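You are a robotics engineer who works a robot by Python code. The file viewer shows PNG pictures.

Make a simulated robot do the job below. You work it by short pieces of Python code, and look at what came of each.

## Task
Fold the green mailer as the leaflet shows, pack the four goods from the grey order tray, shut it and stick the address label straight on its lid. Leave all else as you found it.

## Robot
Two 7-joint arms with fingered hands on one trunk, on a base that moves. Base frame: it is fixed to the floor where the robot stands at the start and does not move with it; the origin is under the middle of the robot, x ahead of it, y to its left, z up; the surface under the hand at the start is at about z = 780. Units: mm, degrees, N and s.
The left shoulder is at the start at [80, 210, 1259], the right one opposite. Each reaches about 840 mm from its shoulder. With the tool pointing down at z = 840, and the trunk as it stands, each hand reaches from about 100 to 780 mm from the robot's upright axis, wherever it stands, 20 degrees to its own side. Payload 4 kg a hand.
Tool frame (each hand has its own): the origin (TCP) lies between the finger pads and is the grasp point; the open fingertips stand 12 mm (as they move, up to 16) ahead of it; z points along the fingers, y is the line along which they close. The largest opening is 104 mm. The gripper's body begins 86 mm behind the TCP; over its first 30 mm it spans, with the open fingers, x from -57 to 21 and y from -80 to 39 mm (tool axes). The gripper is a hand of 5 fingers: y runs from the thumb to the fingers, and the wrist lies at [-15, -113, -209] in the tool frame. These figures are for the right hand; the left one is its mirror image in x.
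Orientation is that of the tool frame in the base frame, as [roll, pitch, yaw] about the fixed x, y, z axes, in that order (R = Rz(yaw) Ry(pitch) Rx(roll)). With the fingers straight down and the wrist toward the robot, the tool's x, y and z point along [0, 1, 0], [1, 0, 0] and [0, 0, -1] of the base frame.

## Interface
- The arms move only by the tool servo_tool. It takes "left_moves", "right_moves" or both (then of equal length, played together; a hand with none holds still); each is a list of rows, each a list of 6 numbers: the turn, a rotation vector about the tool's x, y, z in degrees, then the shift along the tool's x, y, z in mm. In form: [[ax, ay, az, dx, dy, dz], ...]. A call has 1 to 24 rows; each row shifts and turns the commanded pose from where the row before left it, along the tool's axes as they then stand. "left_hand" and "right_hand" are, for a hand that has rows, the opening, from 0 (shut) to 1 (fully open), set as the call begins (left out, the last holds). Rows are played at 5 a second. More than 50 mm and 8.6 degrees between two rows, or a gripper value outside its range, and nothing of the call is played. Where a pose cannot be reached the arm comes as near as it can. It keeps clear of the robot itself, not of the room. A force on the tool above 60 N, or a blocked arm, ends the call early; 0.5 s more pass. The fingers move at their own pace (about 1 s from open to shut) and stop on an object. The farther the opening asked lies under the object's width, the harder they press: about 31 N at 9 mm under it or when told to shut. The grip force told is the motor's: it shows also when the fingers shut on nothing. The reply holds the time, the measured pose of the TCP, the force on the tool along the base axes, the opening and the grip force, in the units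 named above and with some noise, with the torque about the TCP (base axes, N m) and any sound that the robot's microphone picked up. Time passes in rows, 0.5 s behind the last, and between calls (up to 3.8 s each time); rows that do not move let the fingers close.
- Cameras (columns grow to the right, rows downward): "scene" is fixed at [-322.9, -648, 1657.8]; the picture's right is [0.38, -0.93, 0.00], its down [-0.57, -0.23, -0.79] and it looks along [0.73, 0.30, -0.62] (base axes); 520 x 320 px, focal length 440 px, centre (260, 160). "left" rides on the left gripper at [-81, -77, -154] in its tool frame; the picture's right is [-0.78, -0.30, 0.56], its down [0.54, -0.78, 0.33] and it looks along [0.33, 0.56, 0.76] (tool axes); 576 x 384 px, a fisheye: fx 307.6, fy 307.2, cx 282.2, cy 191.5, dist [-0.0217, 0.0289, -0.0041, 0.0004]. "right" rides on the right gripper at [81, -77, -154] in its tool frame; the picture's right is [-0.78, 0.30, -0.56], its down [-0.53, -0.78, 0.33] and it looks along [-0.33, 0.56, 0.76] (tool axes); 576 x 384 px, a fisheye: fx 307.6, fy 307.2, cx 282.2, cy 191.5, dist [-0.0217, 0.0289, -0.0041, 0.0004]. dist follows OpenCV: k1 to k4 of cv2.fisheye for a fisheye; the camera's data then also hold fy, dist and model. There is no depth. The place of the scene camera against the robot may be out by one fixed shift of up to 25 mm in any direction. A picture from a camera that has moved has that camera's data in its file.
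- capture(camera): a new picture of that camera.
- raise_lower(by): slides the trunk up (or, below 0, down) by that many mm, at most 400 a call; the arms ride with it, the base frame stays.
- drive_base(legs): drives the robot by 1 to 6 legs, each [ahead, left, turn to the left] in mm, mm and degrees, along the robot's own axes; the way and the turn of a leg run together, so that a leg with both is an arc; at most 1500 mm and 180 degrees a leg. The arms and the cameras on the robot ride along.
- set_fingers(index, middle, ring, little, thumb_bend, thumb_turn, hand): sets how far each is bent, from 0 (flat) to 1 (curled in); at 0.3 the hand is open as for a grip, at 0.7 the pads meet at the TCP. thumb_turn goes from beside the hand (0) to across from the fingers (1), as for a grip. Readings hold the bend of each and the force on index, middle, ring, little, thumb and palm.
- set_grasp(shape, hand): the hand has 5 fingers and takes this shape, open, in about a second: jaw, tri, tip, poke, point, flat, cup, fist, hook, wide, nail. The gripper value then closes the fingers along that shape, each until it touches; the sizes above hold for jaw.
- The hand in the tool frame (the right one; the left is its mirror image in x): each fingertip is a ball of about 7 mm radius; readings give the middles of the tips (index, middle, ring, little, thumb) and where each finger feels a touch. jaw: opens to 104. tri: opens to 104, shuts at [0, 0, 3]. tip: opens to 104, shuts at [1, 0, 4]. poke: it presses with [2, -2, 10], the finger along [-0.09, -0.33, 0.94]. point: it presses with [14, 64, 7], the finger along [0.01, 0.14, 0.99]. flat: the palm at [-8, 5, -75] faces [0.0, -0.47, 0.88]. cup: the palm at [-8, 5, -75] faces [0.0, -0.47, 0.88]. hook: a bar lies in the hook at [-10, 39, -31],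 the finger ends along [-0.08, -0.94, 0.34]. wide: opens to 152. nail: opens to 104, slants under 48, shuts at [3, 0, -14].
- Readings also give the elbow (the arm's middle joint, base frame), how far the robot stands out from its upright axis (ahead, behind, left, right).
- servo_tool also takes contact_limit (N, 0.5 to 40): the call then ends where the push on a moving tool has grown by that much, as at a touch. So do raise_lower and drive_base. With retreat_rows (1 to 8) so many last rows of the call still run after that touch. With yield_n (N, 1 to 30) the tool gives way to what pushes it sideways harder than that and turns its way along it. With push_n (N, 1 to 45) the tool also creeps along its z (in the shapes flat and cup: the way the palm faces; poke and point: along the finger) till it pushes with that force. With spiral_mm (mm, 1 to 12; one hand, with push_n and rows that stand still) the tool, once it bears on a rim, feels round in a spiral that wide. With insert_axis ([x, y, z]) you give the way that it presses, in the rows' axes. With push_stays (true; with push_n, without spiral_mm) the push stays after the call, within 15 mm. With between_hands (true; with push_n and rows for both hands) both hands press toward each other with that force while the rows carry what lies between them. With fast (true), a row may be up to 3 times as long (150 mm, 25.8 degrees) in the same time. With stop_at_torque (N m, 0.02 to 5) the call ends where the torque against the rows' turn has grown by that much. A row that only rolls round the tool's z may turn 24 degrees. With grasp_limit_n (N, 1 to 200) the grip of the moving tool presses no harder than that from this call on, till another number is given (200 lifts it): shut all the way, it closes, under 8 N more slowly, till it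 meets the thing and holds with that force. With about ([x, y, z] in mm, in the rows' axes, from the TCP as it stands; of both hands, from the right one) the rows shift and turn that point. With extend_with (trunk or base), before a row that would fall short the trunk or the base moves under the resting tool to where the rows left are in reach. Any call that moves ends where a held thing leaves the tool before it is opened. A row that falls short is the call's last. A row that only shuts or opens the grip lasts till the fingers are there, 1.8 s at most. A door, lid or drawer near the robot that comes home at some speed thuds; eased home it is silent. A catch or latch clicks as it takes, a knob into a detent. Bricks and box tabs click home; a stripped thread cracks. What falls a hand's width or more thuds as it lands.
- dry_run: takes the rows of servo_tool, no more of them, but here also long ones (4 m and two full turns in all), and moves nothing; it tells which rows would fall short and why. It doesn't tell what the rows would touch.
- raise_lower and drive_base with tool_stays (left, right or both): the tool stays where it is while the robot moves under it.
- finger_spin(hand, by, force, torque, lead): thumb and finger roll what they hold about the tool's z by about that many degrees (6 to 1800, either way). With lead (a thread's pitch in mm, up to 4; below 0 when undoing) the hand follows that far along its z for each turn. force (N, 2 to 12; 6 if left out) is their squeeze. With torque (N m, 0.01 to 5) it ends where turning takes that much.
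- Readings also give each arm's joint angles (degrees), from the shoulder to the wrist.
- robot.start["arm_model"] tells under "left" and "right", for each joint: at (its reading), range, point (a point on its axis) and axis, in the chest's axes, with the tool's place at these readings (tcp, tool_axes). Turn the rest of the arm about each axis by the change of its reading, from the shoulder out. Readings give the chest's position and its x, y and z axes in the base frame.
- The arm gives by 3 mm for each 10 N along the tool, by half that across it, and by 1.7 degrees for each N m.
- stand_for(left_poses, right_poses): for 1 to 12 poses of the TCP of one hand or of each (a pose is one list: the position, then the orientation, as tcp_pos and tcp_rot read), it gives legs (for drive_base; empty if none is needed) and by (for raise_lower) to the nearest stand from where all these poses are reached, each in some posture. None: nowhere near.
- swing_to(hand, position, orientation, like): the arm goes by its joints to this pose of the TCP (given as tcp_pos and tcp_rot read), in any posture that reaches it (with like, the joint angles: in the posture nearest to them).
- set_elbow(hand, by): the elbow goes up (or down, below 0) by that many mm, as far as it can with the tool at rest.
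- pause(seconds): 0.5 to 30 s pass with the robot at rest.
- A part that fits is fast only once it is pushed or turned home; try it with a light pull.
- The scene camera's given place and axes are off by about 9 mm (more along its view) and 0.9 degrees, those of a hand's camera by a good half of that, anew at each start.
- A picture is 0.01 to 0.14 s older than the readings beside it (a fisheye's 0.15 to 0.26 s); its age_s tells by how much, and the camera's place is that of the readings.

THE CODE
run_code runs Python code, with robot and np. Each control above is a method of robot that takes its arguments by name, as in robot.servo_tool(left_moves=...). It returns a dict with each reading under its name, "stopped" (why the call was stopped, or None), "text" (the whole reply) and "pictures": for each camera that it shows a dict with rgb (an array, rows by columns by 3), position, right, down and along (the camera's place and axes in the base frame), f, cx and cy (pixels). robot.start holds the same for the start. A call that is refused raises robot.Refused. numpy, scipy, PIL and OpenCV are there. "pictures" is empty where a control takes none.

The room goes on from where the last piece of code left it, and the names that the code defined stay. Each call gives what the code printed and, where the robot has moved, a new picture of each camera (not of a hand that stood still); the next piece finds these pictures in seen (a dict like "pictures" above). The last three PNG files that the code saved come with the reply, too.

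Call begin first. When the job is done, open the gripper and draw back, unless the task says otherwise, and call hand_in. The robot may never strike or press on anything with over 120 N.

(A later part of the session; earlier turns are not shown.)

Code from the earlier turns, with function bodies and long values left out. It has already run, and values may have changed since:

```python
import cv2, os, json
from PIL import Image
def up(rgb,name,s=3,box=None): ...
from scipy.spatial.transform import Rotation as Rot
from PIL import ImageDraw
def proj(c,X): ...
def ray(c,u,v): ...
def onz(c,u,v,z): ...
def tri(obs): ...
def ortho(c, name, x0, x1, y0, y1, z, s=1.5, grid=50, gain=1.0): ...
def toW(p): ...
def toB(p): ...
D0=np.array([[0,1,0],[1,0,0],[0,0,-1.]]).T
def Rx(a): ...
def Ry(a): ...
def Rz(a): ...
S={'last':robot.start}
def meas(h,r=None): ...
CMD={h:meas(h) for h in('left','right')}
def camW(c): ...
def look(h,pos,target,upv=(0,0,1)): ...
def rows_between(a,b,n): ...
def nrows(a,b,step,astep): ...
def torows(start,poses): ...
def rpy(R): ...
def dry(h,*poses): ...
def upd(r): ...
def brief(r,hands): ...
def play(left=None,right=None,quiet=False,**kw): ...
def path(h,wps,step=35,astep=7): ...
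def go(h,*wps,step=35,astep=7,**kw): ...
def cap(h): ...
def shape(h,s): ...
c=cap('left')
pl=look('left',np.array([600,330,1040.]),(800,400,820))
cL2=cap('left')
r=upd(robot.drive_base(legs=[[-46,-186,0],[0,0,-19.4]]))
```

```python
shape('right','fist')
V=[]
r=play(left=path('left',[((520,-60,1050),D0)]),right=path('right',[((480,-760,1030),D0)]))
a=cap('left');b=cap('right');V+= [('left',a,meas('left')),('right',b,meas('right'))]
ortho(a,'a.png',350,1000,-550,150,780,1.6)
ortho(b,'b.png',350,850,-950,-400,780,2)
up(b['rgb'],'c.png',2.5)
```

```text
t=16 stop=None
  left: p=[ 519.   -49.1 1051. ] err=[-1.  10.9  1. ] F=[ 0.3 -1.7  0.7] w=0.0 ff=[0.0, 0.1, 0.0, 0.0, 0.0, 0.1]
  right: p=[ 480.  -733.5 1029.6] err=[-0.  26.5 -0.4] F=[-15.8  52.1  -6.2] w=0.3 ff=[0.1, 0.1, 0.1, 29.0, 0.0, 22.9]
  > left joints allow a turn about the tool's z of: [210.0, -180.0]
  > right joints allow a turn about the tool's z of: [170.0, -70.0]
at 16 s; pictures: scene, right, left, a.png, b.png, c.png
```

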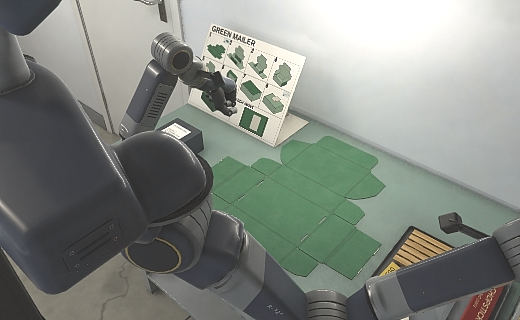

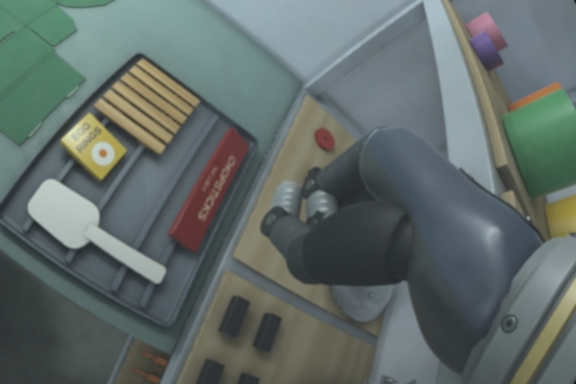

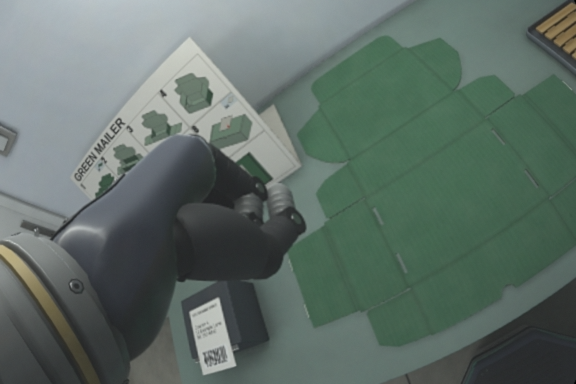

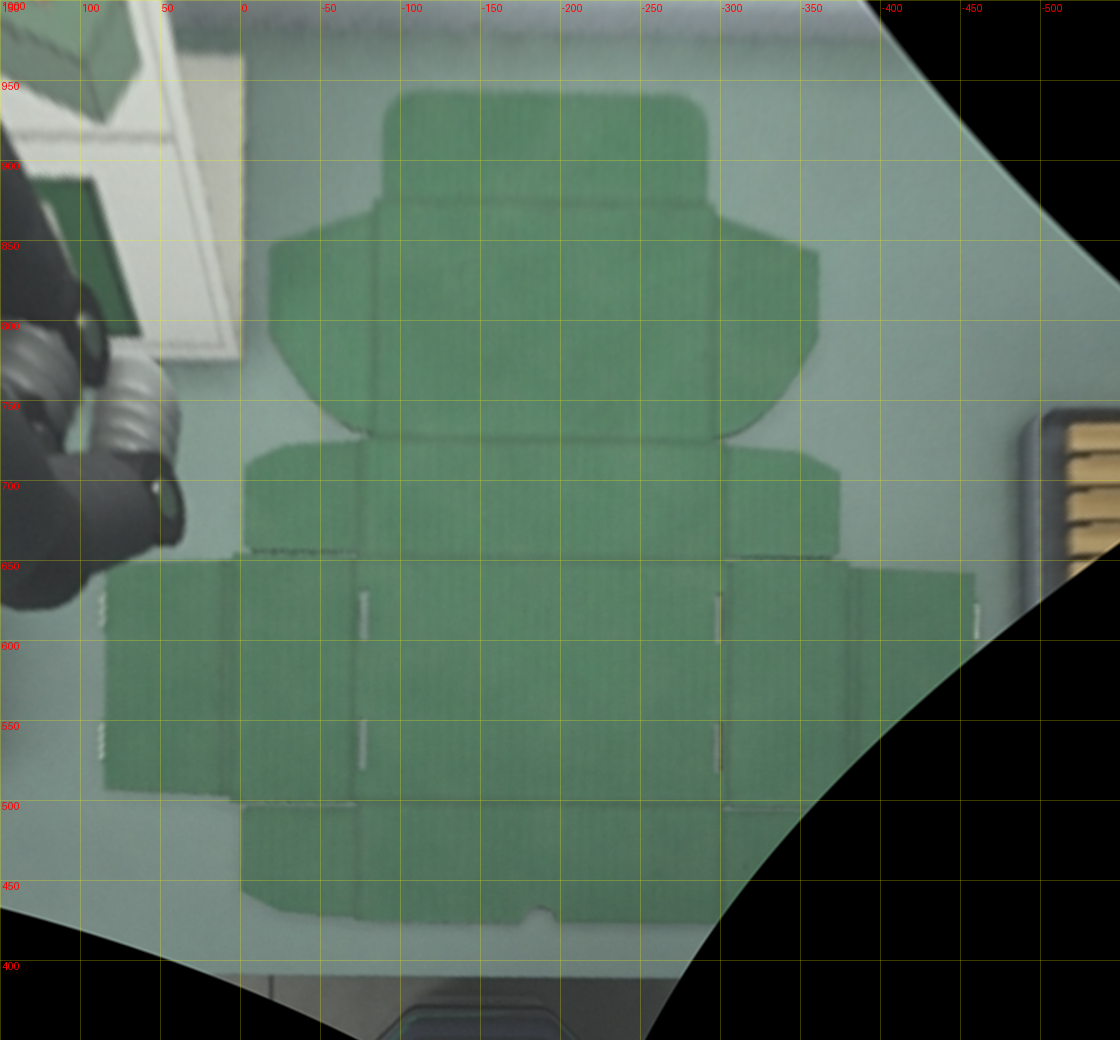

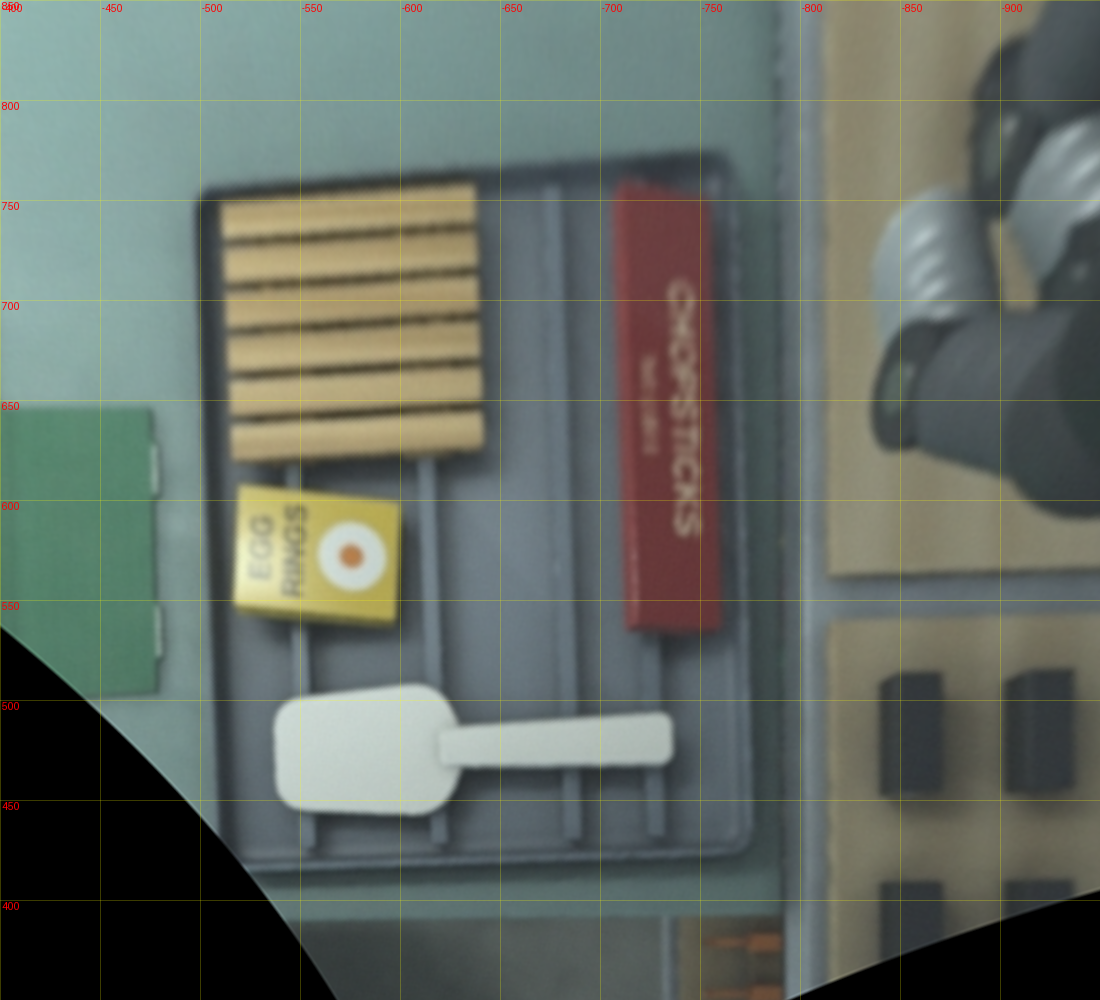

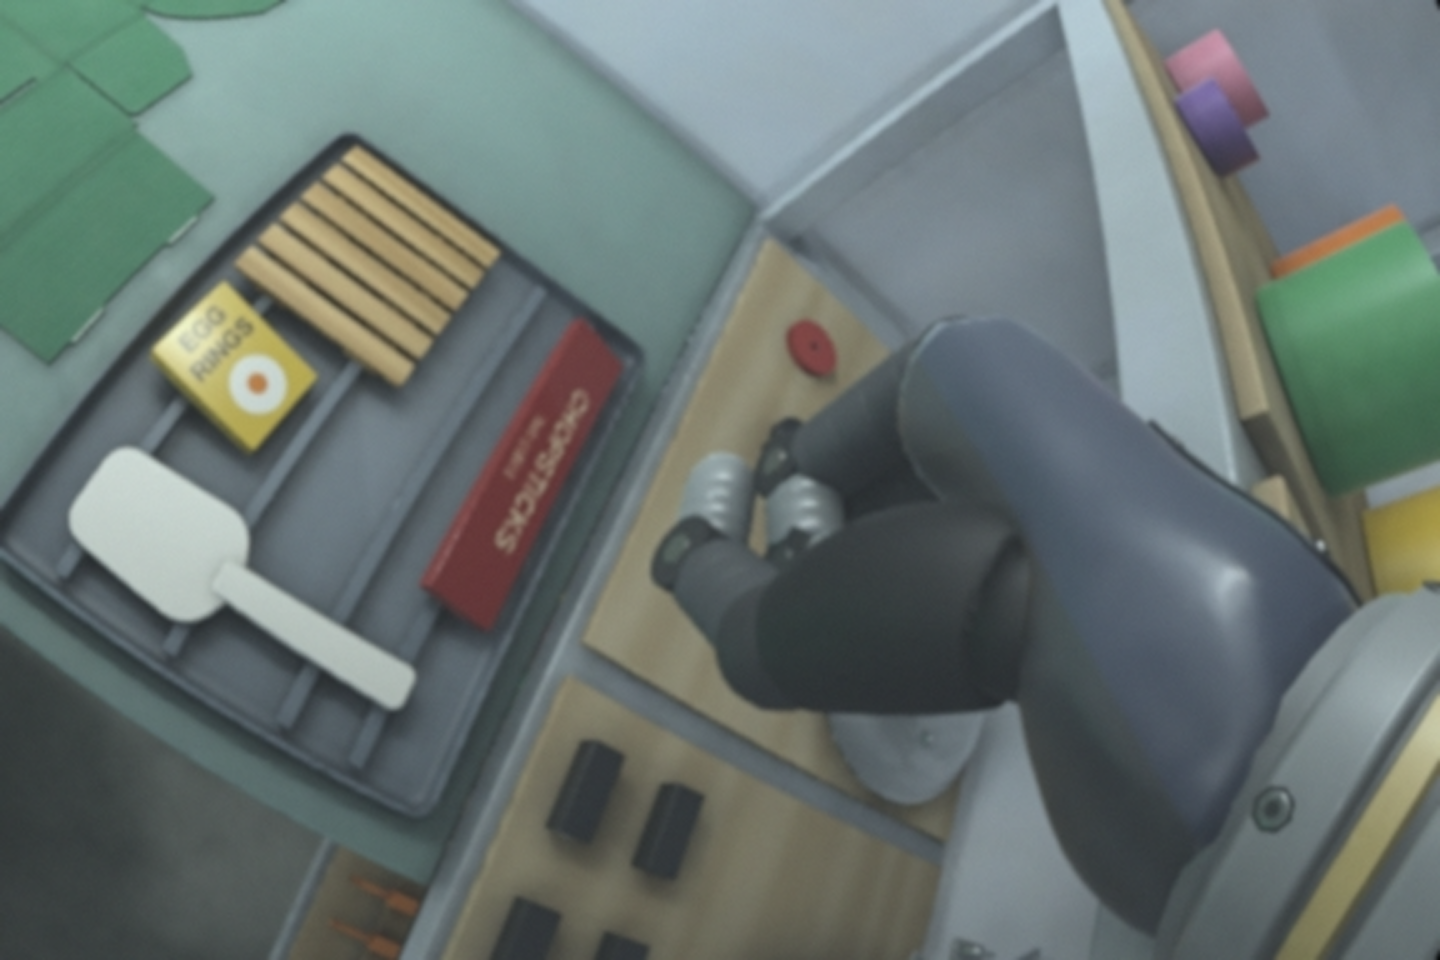

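```python
r=go('right',((455,-680,1030),D0),((450,-620,1030),D0),step=45)
print(r['text'])
b=cap('right');up(b['rgb'],'c.png',2.5)
```

```text
t=17 stop=None
  right: p=[ 451.8 -619.1 1029.6] err=[ 1.8  0.9 -0.4] F=[-0.2 -0.2  0.2] w=0.3 ff=[0.0, 0.0, 0.0, 0.1, 0.0, 0.1]
  > right joints allow a turn about the tool's z of: [230.0, -170.0]
t: 17.4
left_tcp_pos: [471.7, -226.8, 1050.5]
left_tcp_rot: [179.7, 0.0, 70.4]
left_wrist_force: [-0.1, -0.6, 0.5]
left_torque: [0.01, -0.01, 0.0]
left_gripper_width: 0.0
left_finger_force: 0.2
left_shape: fist
left_bend: [1.0, 1.0, 1.0, 1.0, 0.86, 0.85]
left_finger forces: [0.0, 0.0, 0.0, 0.1, 0.0, 0.0]
left_fingertips: [[-6.1, -5.5, -57.8], [9.1, -6.7, -57.4], [25.2, -10.8, -63.0], [36.2, -9.7, -67.2], [-20.5, 18.2, -20.1]]
left_joint angles: [-5.1, 35.5, -7.9, 110.0, -3.6, -108.7, 11.0]
left_elbow: [243.3, -77.5, 1003.3]
right_tcp_pos: [221.8, -733.6, 1029.6]
right_tcp_rot: [179.9, 0.1, 70.6]
right_wrist_force: [-0.2, -0.1, 0.2]
right_torque: [0.01, 0.0, 0.01]
right_gripper_width: 0.3
right_finger_force: 0.0
right_shape: fist
right_bend: [1.0, 1.0, 1.0, 1.0, 0.86, 0.85]
right_finger forces: [0.0, 0.0, 0.0, 0.1, 0.0, 0.1]
right_fingertips: [[4.8, -5.6, -57.4], [-10.1, -6.7, -57.0], [-25.1, -10.2, -62.1], [-37.1, -9.9, -66.9], [19.2, 17.0, -19.4]]
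right_joint angles: [48.6, 34.3, -5.7, 105.0, 29.0, -107.3, -26.5]
right_elbow: [14.6, -550.5, 1000.0]
right joints allow a turn about the tool's z of: [230.0, -170.0]
trunk travel left (down, up): [-634.0, 206.0]
robot x, y, heading: [-47.9, -182.1, -19.7]
stands out: [545.0, 270.0, 279.0, 490.0]
chest position: [-43.6, -184.9, 1259.4]
chest axes: [[0.9421, -0.3353, -0.0024], [0.3354, 0.9421, 0.0008], [0.002, -0.0016, 1.0]]
at 17 s; pictures: scene, right, left, c.png
```

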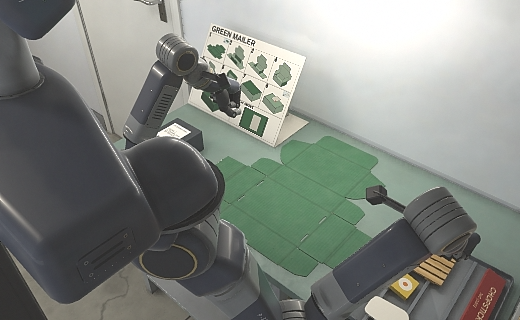

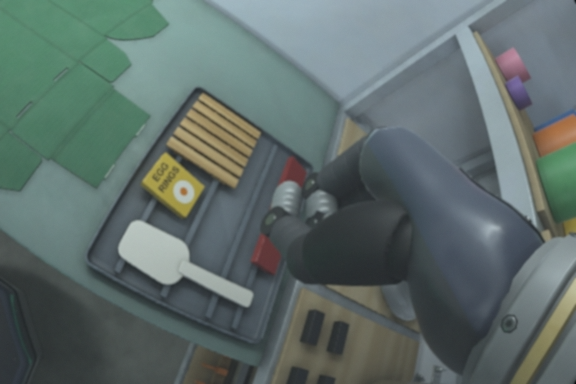

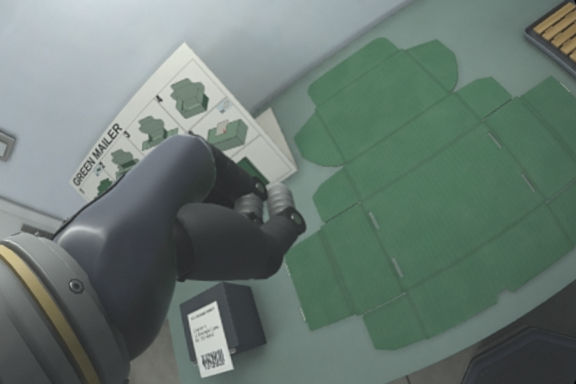

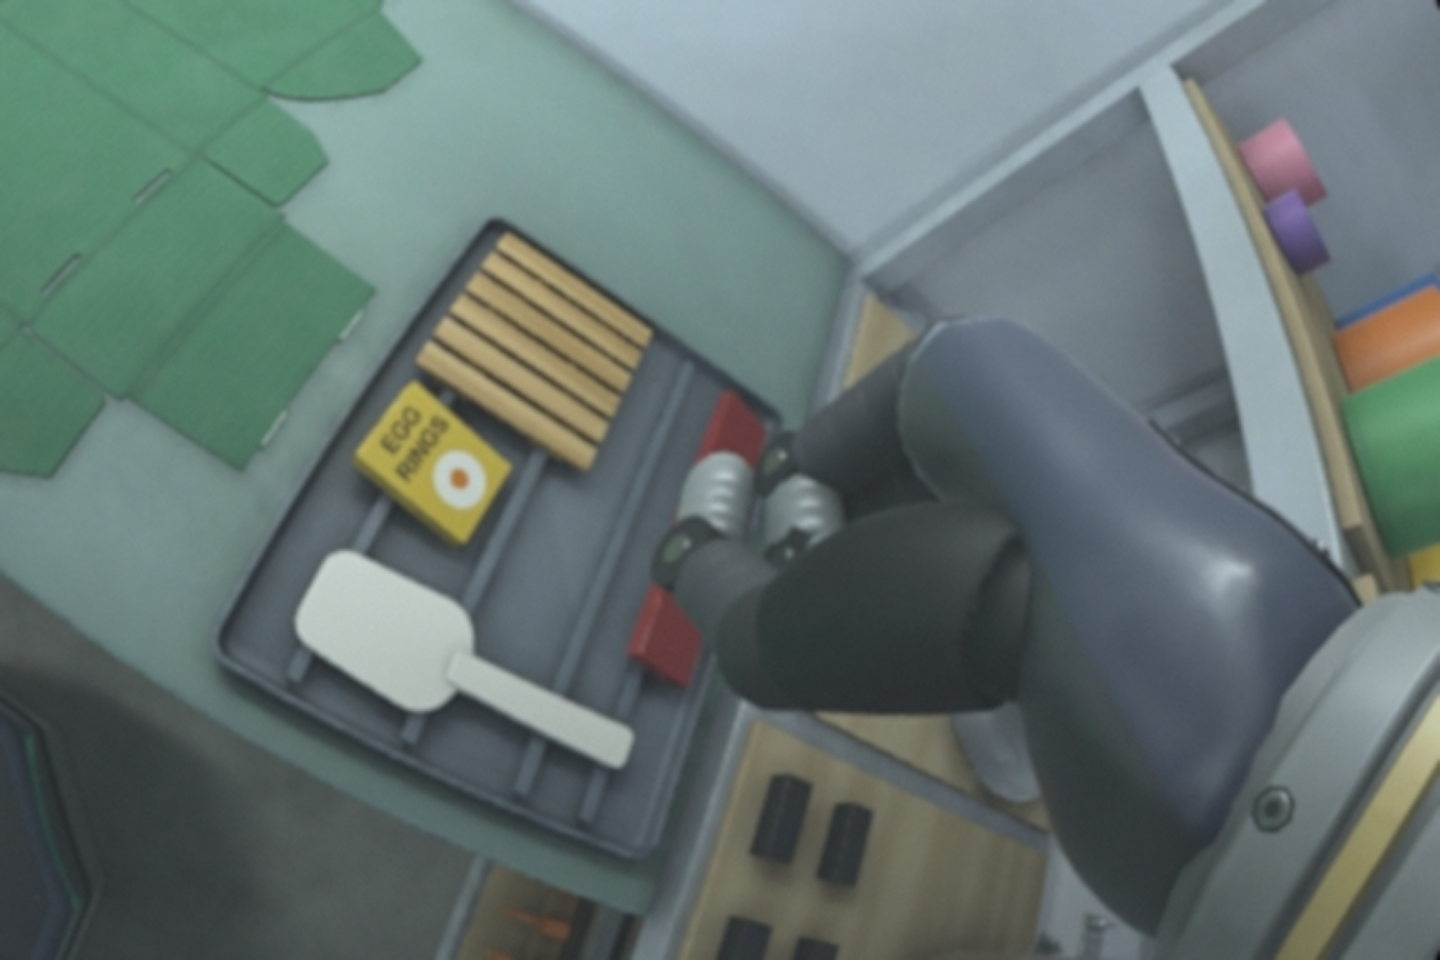

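```python
V=[]
def grab(h):
    upd(robot.pause(seconds=0.5))
    c=cap(h);V.append((h,c));return c
play(left=path('left',[((470,60,1050),D0)]),right=path('right',[((480,-400,1020),D0)]),quiet=True)
grab('right');grab('left')
for p,R in [((560,-330,930),Rz(35)@D0),((620,-380,900),Rz(0)@D0),((560,-230,950),Rz(70)@D0),((520,-330,900),Rz(20)@Ry(-25)@D0),((480,-420,1020),D0)]:
    go('right',(p,R));grab('right')
for p,R in [((560,-50,930),Rz(-35)@D0),((620,-10,920),Rz(0)@D0),((560,-150,950),Rz(-70)@D0),((520,-60,910),Rz(-20)@Ry(-25)@D0),((470,40,1020),D0)]:
    go('left',(p,R));grab('left')
def mosaic(ims,name,nc=3):
    while len(ims)%nc: ims=ims+[ims[0]*0]
    Image.fromarray(np.vstack([np.hstack(ims[i:i+nc]) for i in range(0,len(ims),nc)])).save(name)
mosaic([ortho(c,None,380,980,-500,120,780,0.8) for h,c in V],'a.png',4)
```

```text
t=22 stop=None
  right: p=[ 560.  -329.5  929.8] err=[-0.   0.5 -0.2] F=[-0.4  0.4  0.2] w=0.3 ff=[0.1, 0.0, 0.0, 0.0, 0.1, 0.0]
  > right joints allow a turn about the tool's z of: [200.0, -150.0]
t=24 stop=None
  right: p=[ 619.6 -380.2  900.9] err=[-0.4 -0.2  0.9] F=[-0.   0.1 -0.2] w=0.3 ff=[0.1, 0.0, 0.0, 0.0, 0.0, 0.0]
  > right joints allow a turn about the tool's z of: [120.0, -110.0]
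t=27 stop=None
  right: p=[ 559.7 -227.9  949.5] err=[-0.3  2.1 -0.5] F=[-0.2  0.  -0.3] w=0.3 ff=[0.0, 0.1, 0.0, 0.1, 0.0, 0.1]
  > right joints allow a turn about the tool's z of: [200.0, -90.0]
t=30 stop=None
  right: p=[ 520.8 -328.1  901.3] err=[0.8 1.9 1.3] F=[0.7 0.1 0.1] w=0.3 ff=[0.0, 0.0, 0.0, 0.1, 0.0, 0.0]
  > right joints allow a turn about the tool's z of: [130.0, -270.0]
t=32 stop=None
  right: p=[ 479.4 -417.4 1021.9] err=[-0.6  2.6  1.9] F=[ 0.3  0.  -0.4] w=0.3 ff=[0.0, 0.0, 0.1, 0.0, 0.0, 0.0]
  > right joints allow a turn about the tool's z of: [210.0, -210.0]
t=34 stop=None
  left: p=[559.9 -50.1 931.4] err=[-0.1 -0.1  1.4] F=[-0.3 -0.4  0.1] w=0.0 ff=[0.0, 0.0, 0.1, 0.1, 0.0, 0.1]
  > left joints allow a turn about the tool's z of: [150.0, -200.0]
t=36 stop=None
  left: p=[619.8 -11.4 919.3] err=[-0.2 -1.4 -0.7] F=[-0.   0.6 -0.2] w=0.0 ff=[0.0, 0.0, 0.0, 0.0, 0.0, 0.0]
  > left joints allow a turn about the tool's z of: [110.0, -120.0]
t=39 stop=None
  left: p=[ 559.4 -151.1  952.1] err=[-0.6 -1.1  2.1] F=[1.1 0.1 0. ] w=0.0 ff=[0.1, 0.0, 0.0, 0.0, 0.0, 0.0]
  > left joints allow a turn about the tool's z of: [90.0, -200.0]
t=41 stop=None
  left: p=[518.7 -59.5 911.2] err=[-1.3  0.5  1.2] F=[-0.2  0.3  0. ] w=0.0 ff=[0.0, 0.1, 0.0, 0.0, 0.1, 0.0]
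  > left joints allow a turn about the tool's z of: [270.0, -250.0]
t=43 stop=None
  left: p=[ 468.5   41.2 1019.7] err=[-1.5  1.2 -0.3] F=[-0.1 -0.6  0.6] w=0.0 ff=[0.1, 0.0, 0.0, 0.0, 0.0, 0.0]
  > left joints allow a turn about the tool's z of: [210.0, -210.0]
at 44 s; pictures: scene, right, left, a.png
```

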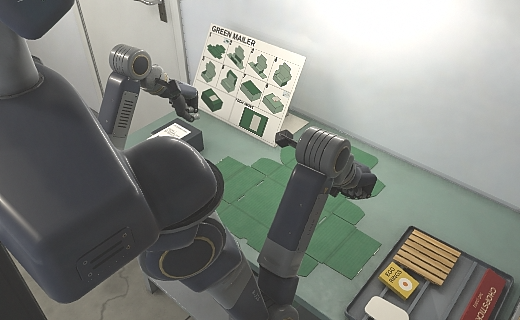

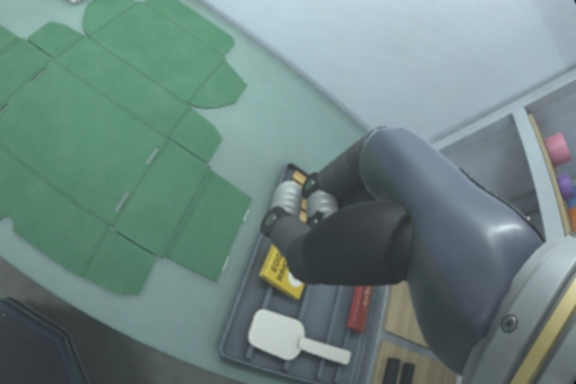

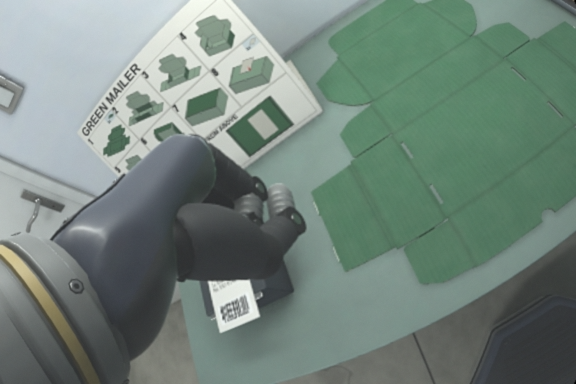

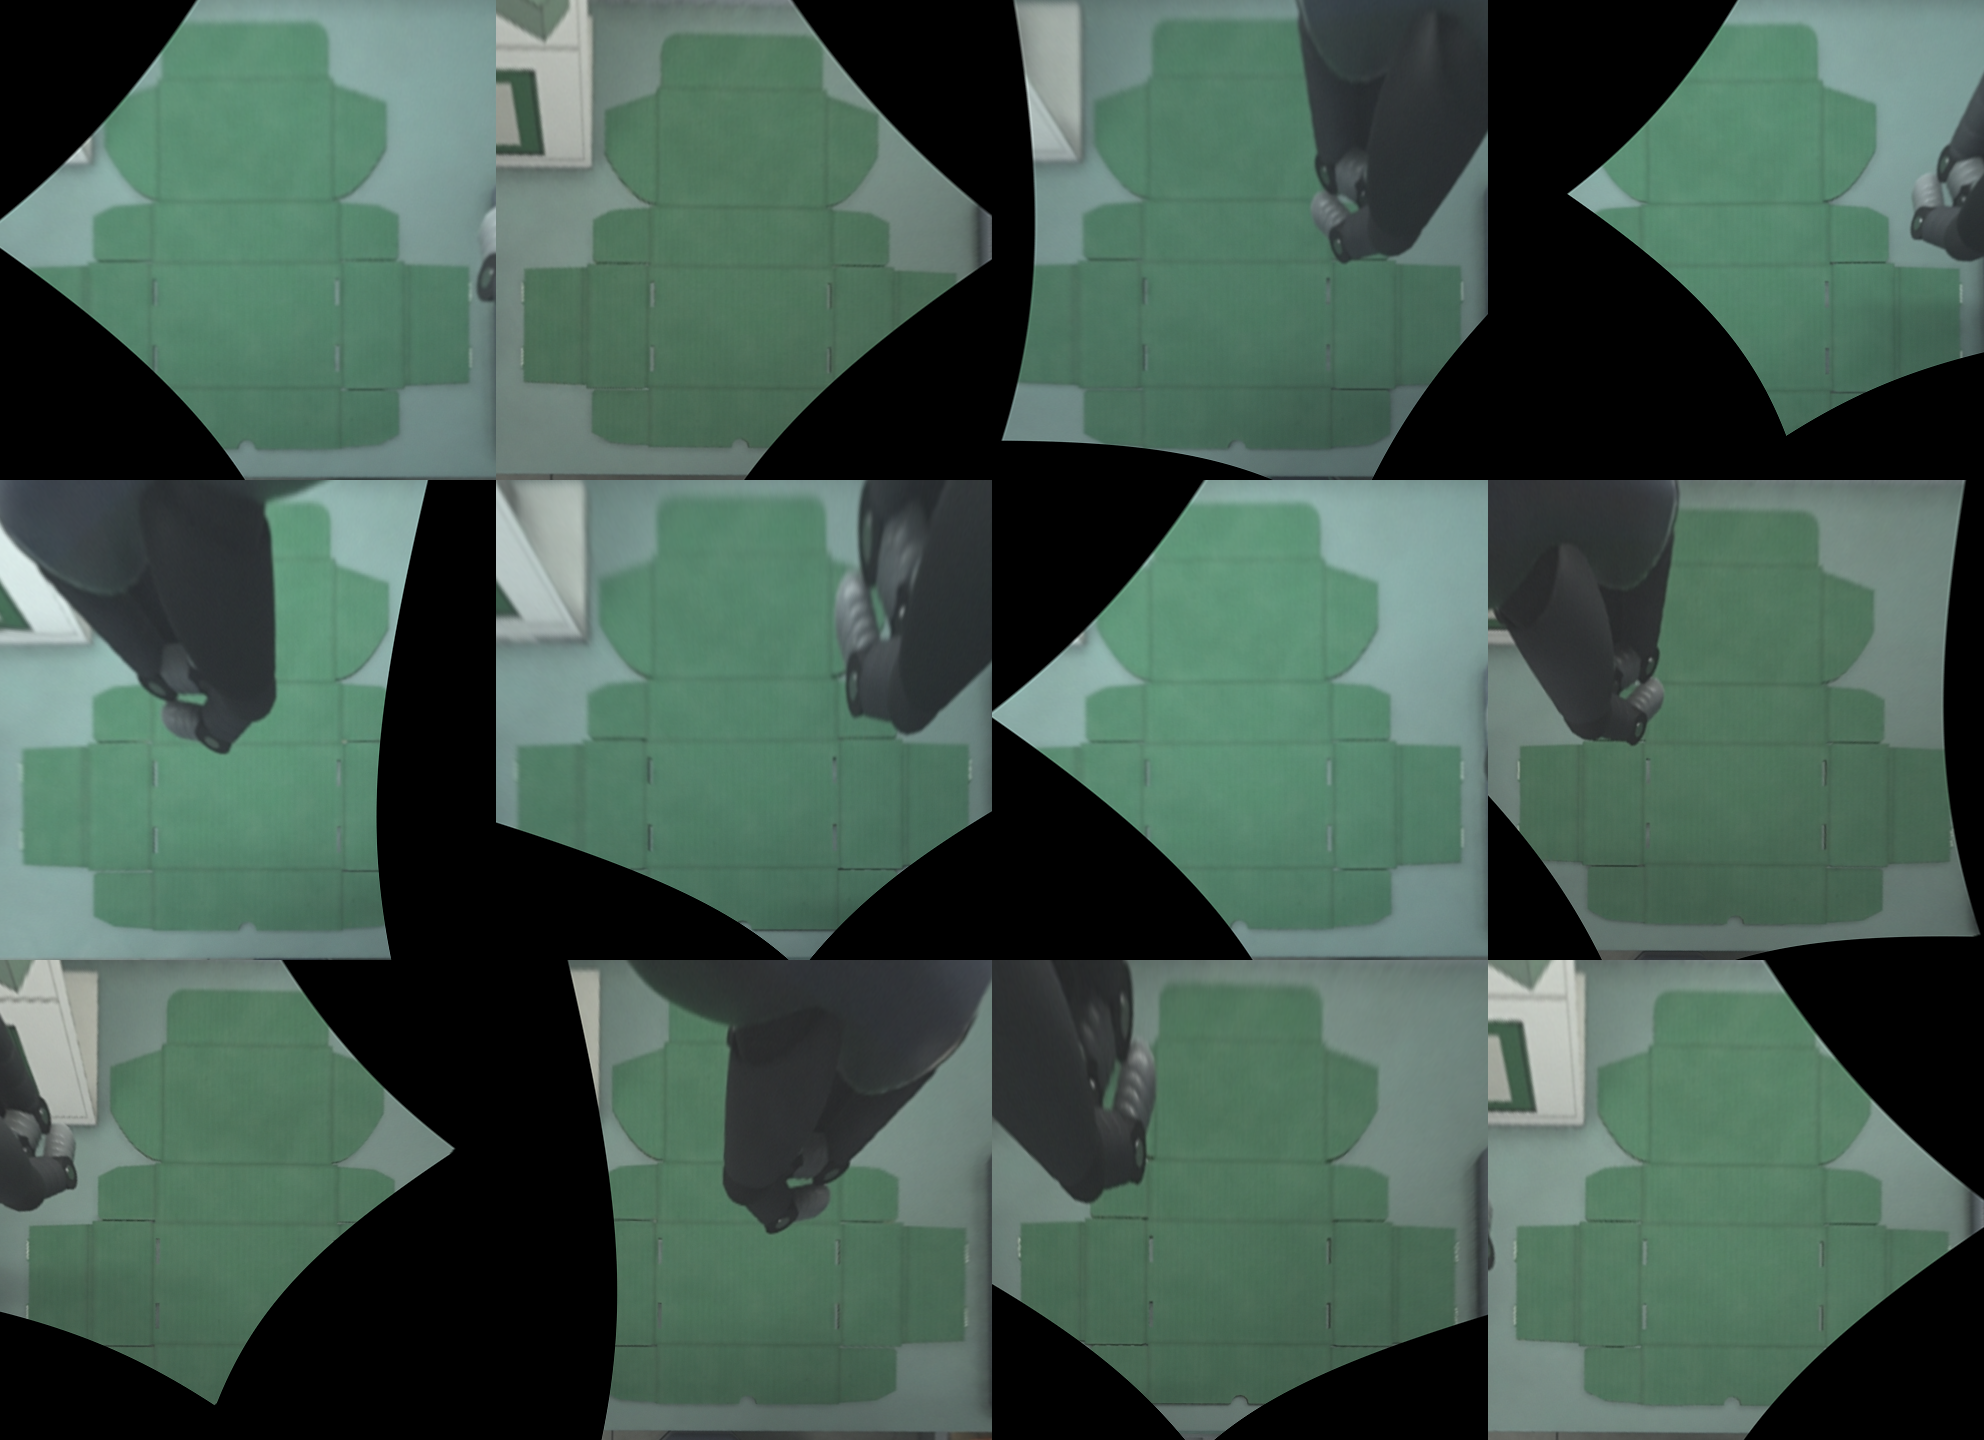

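```python
from scipy.optimize import least_squares
feat=[(615,-77),(533,-77),(615,-303),(533,-303),(430,-189),(502,-2),(502,-380),(655,0),(652,-380),(505,85),(648,85),(503,-468),(646,-468),(728,-80),(728,-300),(850,-16),(848,-365),(875,-86),(875,-296),(940,-92),(940,-290),(440,0),(440,-378),(715,-2),(715,-378)]
def patch(c,x,y,hw,z=782,s=2):
    im=ortho(c,None,x-hw,x+hw,y-hw,y+hw,z,s).astype(np.float32)
    bad=(im.max(2)<62).mean()
    g=(im[...,1]-0.5*(im[...,0]+im[...,2]))/(im.sum(2)+1)
    return cv2.GaussianBlur(g,(0,0),1.5),bad
CAL={'left':np.zeros(6),'right':np.zeros(6)}
def corr(h,c,q=None):
    q=CAL[h] if q is None else q
    M=np.stack([c['right'],c['down'],c['along']],1);c=dict(c)
    c['position']=c['position']+M@q[:3];M=M@Rot.from_rotvec(np.radians(q[3:])).as_matrix()
    c['right'],c['down'],c['along']=M.T
    return c
ZT=782
for it in range(2):
    OBS=[];VV=[(h,corr(h,c)) for h,c in V]
    for j,(x,y) in enumerate(feat):
        ok=[i for i,(h,c) in enumerate(VV) if patch(c,x,y,28,ZT)[1]<0.01]
        if len(ok)<3: continue
        ref=min(ok,key=lambda i:np.linalg.norm(VV[i][1]['position']-[x,y,782])**2/(VV[i][1]['position'][2]-782))
        T,_=patch(VV[ref][1],x,y,18,ZT)
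        for i in ok:
            I,_=patch(VV[i][1],x,y,34,ZT);m=cv2.matchTemplate(I,T,cv2.TM_CCOEFF_NORMED);a,b=np.unravel_index(m.argmax(),m.shape)
            if m.max()>0.7: OBS.append((i,j,proj(VV[i][1],[x-(a-32)/2,y-(b-32)/2,ZT])))
    def res(q):
        cs=[corr(h,c,q[:6] if h=='left' else q[6:12]) for h,c in V];X=q[13:].reshape(-1,2)
        r=[proj(cs[i],[*X[j],q[12]])-uv for i,j,uv in OBS]
        return np.r_[np.ravel(r),q[:3]/4,q[3:6]/.5,q[6:9]/4,q[9:12]/.5,(X-feat).ravel()*0.001]
    sol=least_squares(res,np.r_[CAL['left'],CAL['right'],ZT,np.ravel(feat)],loss='soft_l1')
    CAL['left'],CAL['right'],ZT=sol.x[:6],sol.x[6:12],sol.x[12]
    print(len(OBS),np.round(sol.x[:13],2).tolist(),np.std(res(sol.x)[:2*len(OBS)]))
def cap(h):
    c=camW(robot.capture(camera=h)['pictures'][h])
    return corr(h,c) if h in CAL else c
ims=np.array([ortho(corr(h,c),None,370,1000,-520,140,ZT,2.0) for h,c in V]).astype(float)
ims[ims.max(3)<65]=np.nan
import warnings;warnings.simplefilter('ignore')
M=np.nan_to_num(np.nanmedian(ims,0)).astype(np.uint8)
I=Image.fromarray(M);D=ImageDraw.Draw(I,'RGBA')
for x in range(400,1001,50): D.line([(0,(1000-x)*2),(I.width,(1000-x)*2)],fill=(255,255,0,40));D.text((2,(1000-x)*2),str(x),fill=(255,0,0))
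for y in range(-500,141,50): D.line([((140-y)*2,0),((140-y)*2,I.height)],fill=(255,255,0,40));D.text(((140-y)*2,2),str(y),fill=(255,0,0))
I.save('a.png')
```

```text
166 [1.54, 2.4, -6.01, 0.15, 0.25, -0.4, -3.41, 2.23, 4.92, -0.32, 0.05, 0.22, 781.22] 0.5022995292069469
168 [1.81, 2.25, -5.61, 0.1, 0.26, -0.42, -3.67, 2.26, 5.18, -0.34, 0.04, 0.2, 780.89] 0.6729994449427612
at 44 s; pictures: a.png
```

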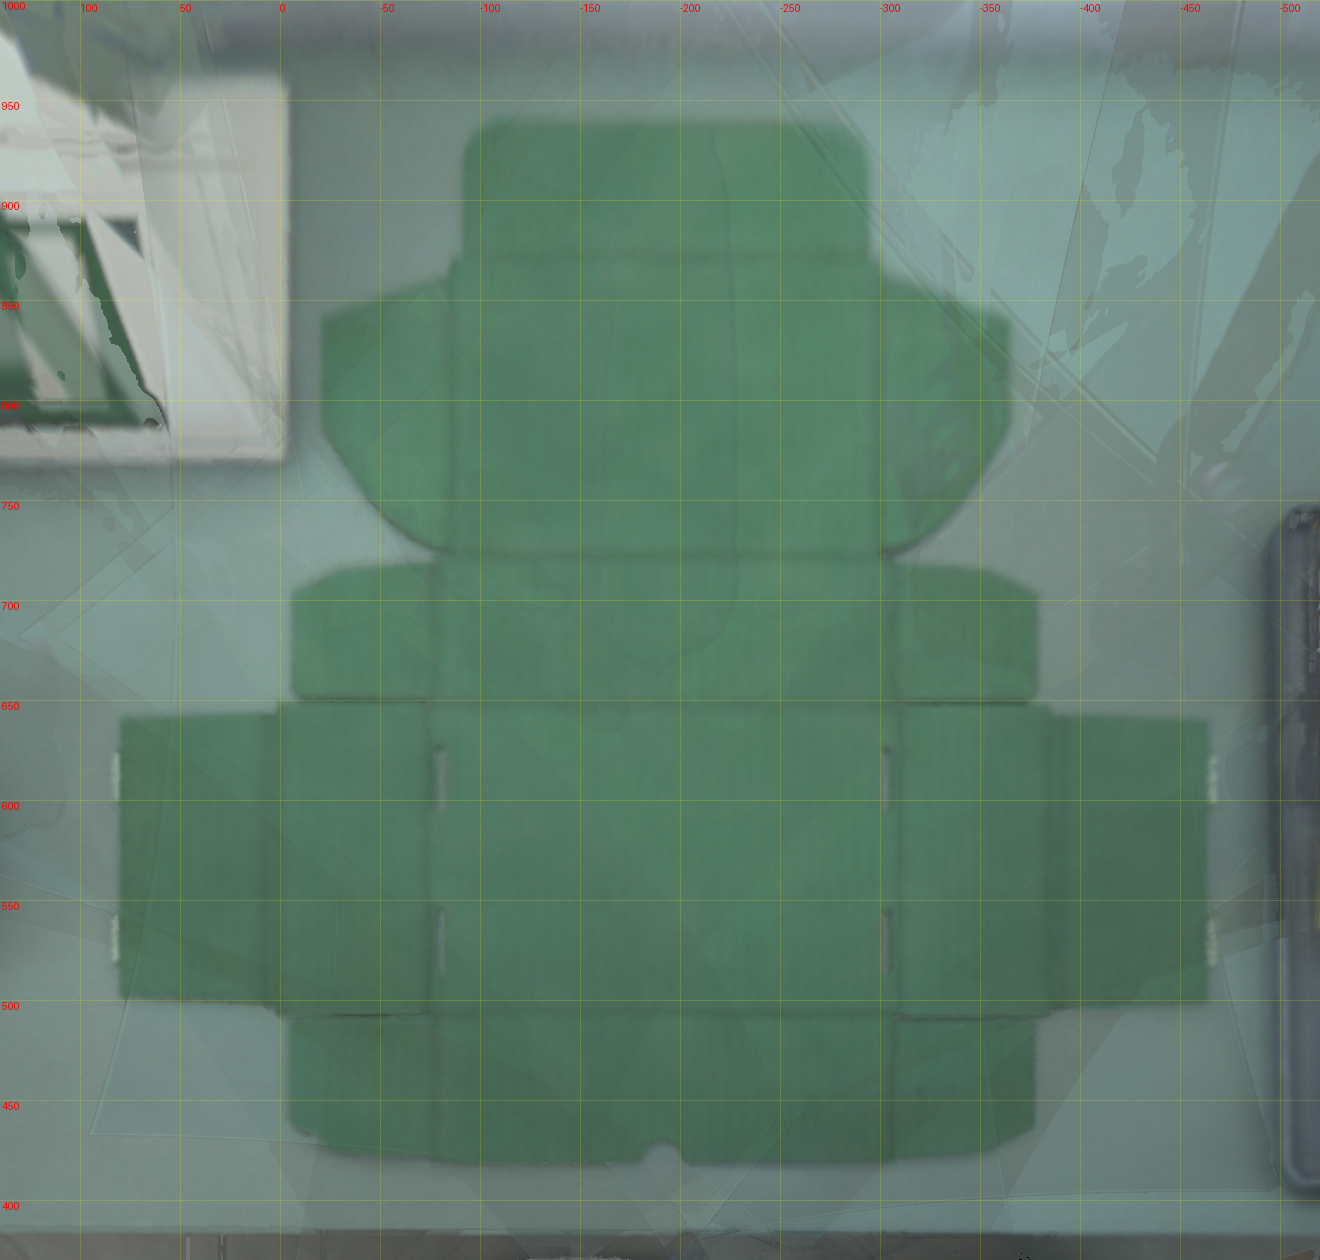

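```python
r=shape('right','nail')
go('right',((520,-280,930),D0),right_hand=0.4)
print(S['last']['right_fingertips'],S['last']['right_bend'],S['last']['right_gripper_width'])
pl=look('left',np.array([480,-60,960.]),(640,-230,900));print(pl[0],pl[1].T)
dry('left',pl)
```

```text
t=46 stop=None
  right: p=[ 520.9 -279.4  929.9] err=[ 0.9  0.6 -0.1] F=[ 0.5  0.1 -0.6] w=41.5 ff=[0.0, 0.0, 0.0, 0.1, 0.1, 0.0]
  > right joints allow a turn about the tool's z of: [60.0, -210.0]
[[0.6, 27.8, -13.8], [-9.2, -4.4, -46.4], [-24.5, -7.3, -55.0], [-36.8, -8.2, -61.7], [0.8, -28.5, -14.6]] [0.64, 0.93, 0.95, 0.96, 0.41, 1.0] 41.5
[ 597.7 -186.4  879.5] [[ 0.7  0.4 -0.6]
 [ 0.7 -0.3  0.6]
 [ 0.  -0.9 -0.5]]
every row is in reach
left fingertips at the last pose, as now bent (base frame): [[509.0, -324.0, 911.0], [520.0, -321.0, 899.0], [532.0, -313.0, 891.0], [542.0, -308.0, 886.0], [502.0, -370.0, 914.0]]
at 46 s; pictures: scene, right
```

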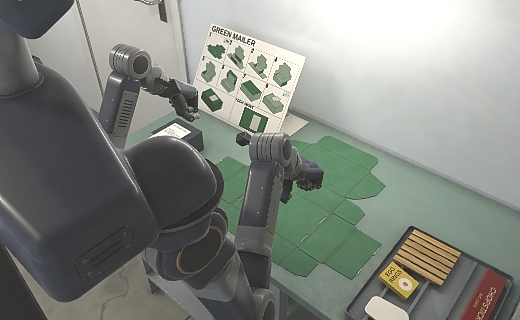

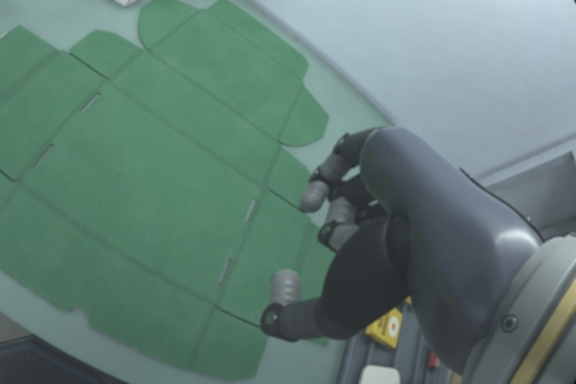

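```python
go('right',((540,-300,1000),D0),quiet=True)
pl=look('left',np.array([480,-80,1050.]),(660,-230,950));print(pl[0])
go('left',pl)
c=cap('left');uv=proj(c,meas('right')[0]);print(uv)
u,v=uv.astype(int);up(c['rgb'],'a.png',5,(max(0,u-130),max(0,v-150),min(576,u+130),min(384,v+50)))
```

```text
[ 601.2 -182.2  944.3]
t=50 stop=None
  left: p=[ 601.  -181.1  945.5] err=[-0.2  1.1  1.2] F=[0.1 0.  0.7] w=0.0 ff=[0.1, 0.0, 0.0, 0.0, 0.1, 0.1]
  > left joints allow a turn about the tool's z of: [70.0, -190.0]
[454.7 153.3]
at 50 s; pictures: scene, right, left, a.png
```

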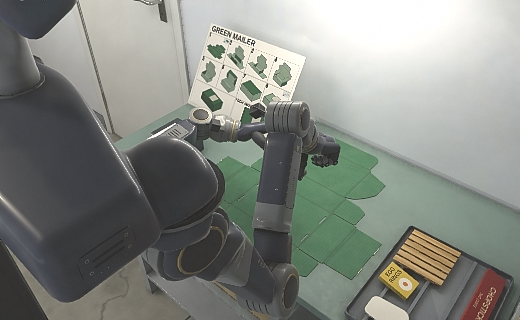

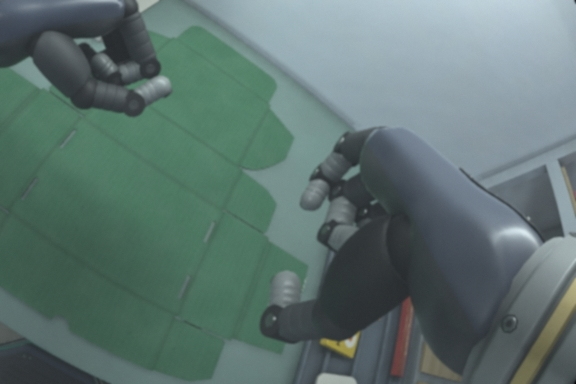

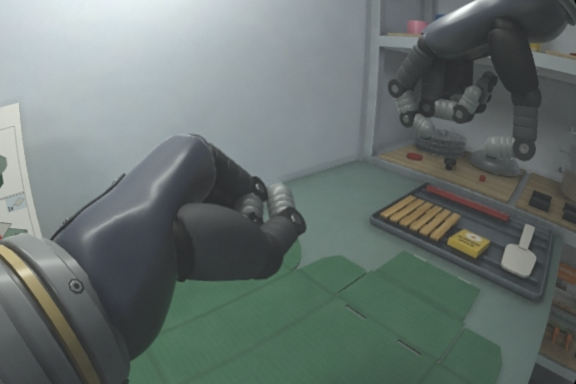

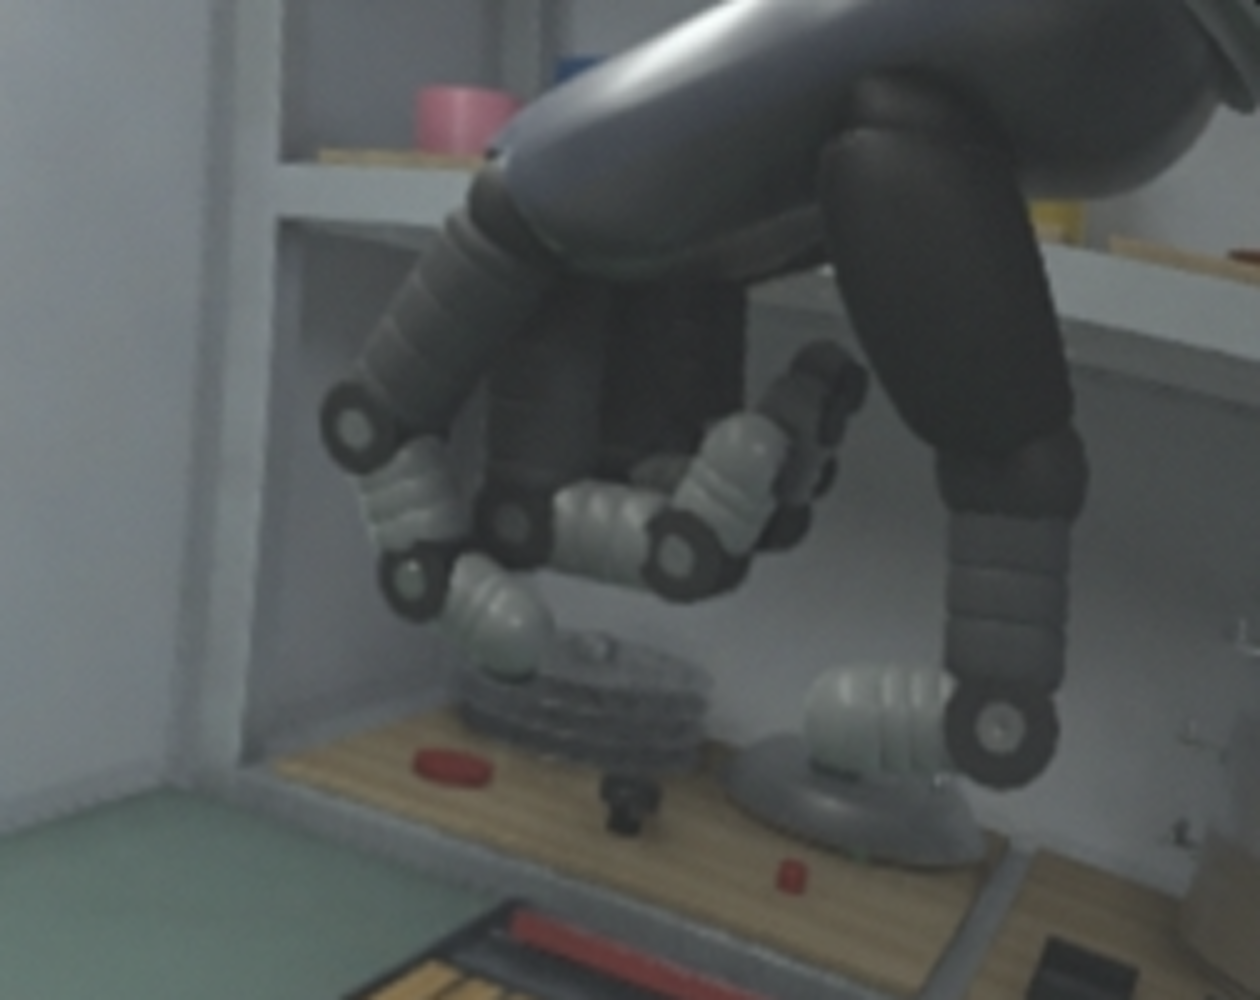

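```python
def tips(h,r=None):
    r=r or S['last'];p,R=meas(h,r);return np.array(r[h+'_fingertips'])@R.T+p
def fingers(h,**k):
    return upd(robot.set_fingers(hand=h,**k))
go('right',((450,-330,950),D0),quiet=True)
RL=Rz(-80)@D0
go('left',((590,-130,930),RL),quiet=True)
shape('left','jaw')
go('left',((600,-135,815),RL),left_hand=0.6)
print(tips('left'))
r=go('left',((600,-135,785),RL),step=3,contact_limit=4)
print(tips('left'))
r=fingers('right',index=0.9)
print(r['right_fingertips'],r['right_bend'])
go('right',((425,-270,805),D0))
print(tips('right'))
```

```text
t=56 stop=None
  left: p=[ 598.1 -134.3  815.3] err=[-1.9  0.7  0.3] F=[-0.   0.6 -0.5] w=60.0 ff=[0.0, 0.0, 0.0, 0.0, 0.0, 0.1]
  > left joints allow a turn about the tool's z of: [20.0, -160.0]
[[ 598.1 -172.3  812. ]
 [ 615.4 -168.5  810.5]
 [ 631.7 -167.7  815.7]
 [ 646.7 -168.2  828.2]
 [ 592.   -97.4  812.3]]
t=59 stop=stopped in row 9 (left hand): the force on the tool changed by as much as was asked; the commanded pose now lies on the row's line, as far along as the tool got
  left: p=[ 601.  -135.   794.9] err=[1.  0.  9.9] F=[-0.2  0.9  0.9] w=63.1 ff=[0.1, 0.3, 0.0, 0.1, 0.0, 0.0]
  > left joints allow a turn about the tool's z of: [20.0, -160.0]
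  > stopped in row 9 (left hand): the force on the tool changed by as much as was asked; the commanded pose now lies on the row's line, as far along as the tool got
[[ 601.5 -173.7  791.3]
 [ 618.7 -169.9  791.1]
 [ 634.7 -168.2  795.4]
 [ 649.7 -168.6  807.8]
 [ 594.   -97.4  791.8]]
[[6.2, -4.7, -28.8], [-9.2, -4.4, -46.4], [-24.5, -7.3, -55.0], [-36.4, -7.8, -60.8], [0.8, -28.5, -14.6]] [0.84, 0.93, 0.95, 0.96, 0.42, 1.0]
t=62 stop=None
  right: p=[ 428.  -269.2  805.4] err=[3.  0.8 0.4] F=[ 0.7 -0.2 -0.4] w=11.6 ff=[0.0, 0.0, 0.0, 0.0, 0.0, 0.0]
  > right joints allow a turn about the tool's z of: [80.0, -230.0]
[[ 412.4 -264.   843.7]
 [ 423.4 -278.3  851.8]
 [ 420.4 -293.5  860.4]
 [ 419.9 -305.4  866.2]
 [ 399.5 -268.2  819.9]]
at 62 s; pictures: scene, right, left
```

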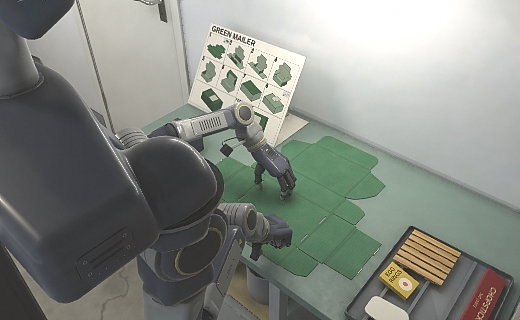

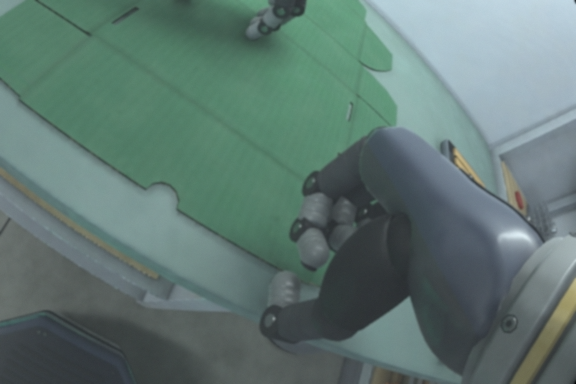

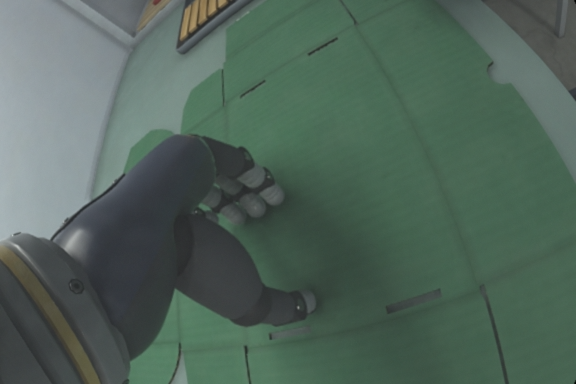

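```python
def at(X,R,pt): return (np.array(X,float)-R@np.array(pt,float),R)
def hold(h,n=8,rows=6):
    return play(**{h:[CMD[h]]*rows},push_n=n,push_stays=True)
hold('left',8)
r=fingers('right',index=1.0)
TH_R=np.array(r['right_fingertips'][4]);print(r['right_fingertips'])
RR=Ry(12)@D0
go('right',at((400,-270,800),RR,TH_R))
r=go('right',at((400,-270,783),RR,TH_R),step=1.5,contact_limit=2)
print(tips('right'))
c=cap('right');up(c['rgb'],'a.png',5,(200,220,380,360))
```

```text
t=63 stop=None
  left: p=[ 600.2 -135.1  794.8] err=[-0.8 -0.2 -0.1] F=[-1.3 -0.1  8.7] w=63.3 ff=[0.4, 5.0, 0.0, 0.0, 3.2, 0.0]
  > left joints allow a turn about the tool's z of: [20.0, -160.0]
[[5.5, -9.1, -54.1], [-9.2, -4.4, -46.4], [-24.5, -7.3, -55.0], [-36.4, -7.8, -60.8], [0.8, -28.5, -14.6]]
t=66 stop=None
  right: p=[ 426.4 -269.6  779.7] err=[ 1.5  1.2 -0.1] F=[ 0.3 -0.8  0. ] w=34.0 ff=[0.0, 0.0, 0.0, 0.0, 0.0, 0.1]
  > right joints allow a turn about the tool's z of: [80.0, -200.0]
t=68 stop=stopped in row 10 (right hand): the force on the tool changed by as much as was asked; the commanded pose now lies on the row's line, as far along as the tool got
  right: p=[ 426.9 -270.5  768.3] err=[2.1 0.3 5.5] F=[ 0.3 -1.3  2. ] w=34.0 ff=[0.0, 0.6, 0.1, 0.1, 1.6, 0.0]
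  > right joints allow a turn about the tool's z of: [90.0, -190.0]
  > stopped in row 10 (right hand): the force on the tool changed by as much as was asked; the commanded pose now lies on the row's line, as far along as the tool got
[[ 432.7 -264.4  826.1]
 [ 432.  -279.6  814.6]
 [ 430.9 -294.9  823.7]
 [ 431.6 -306.8  829.5]
 [ 402.  -269.6  788.4]]
at 68 s; pictures: scene, right, left, a.png
```

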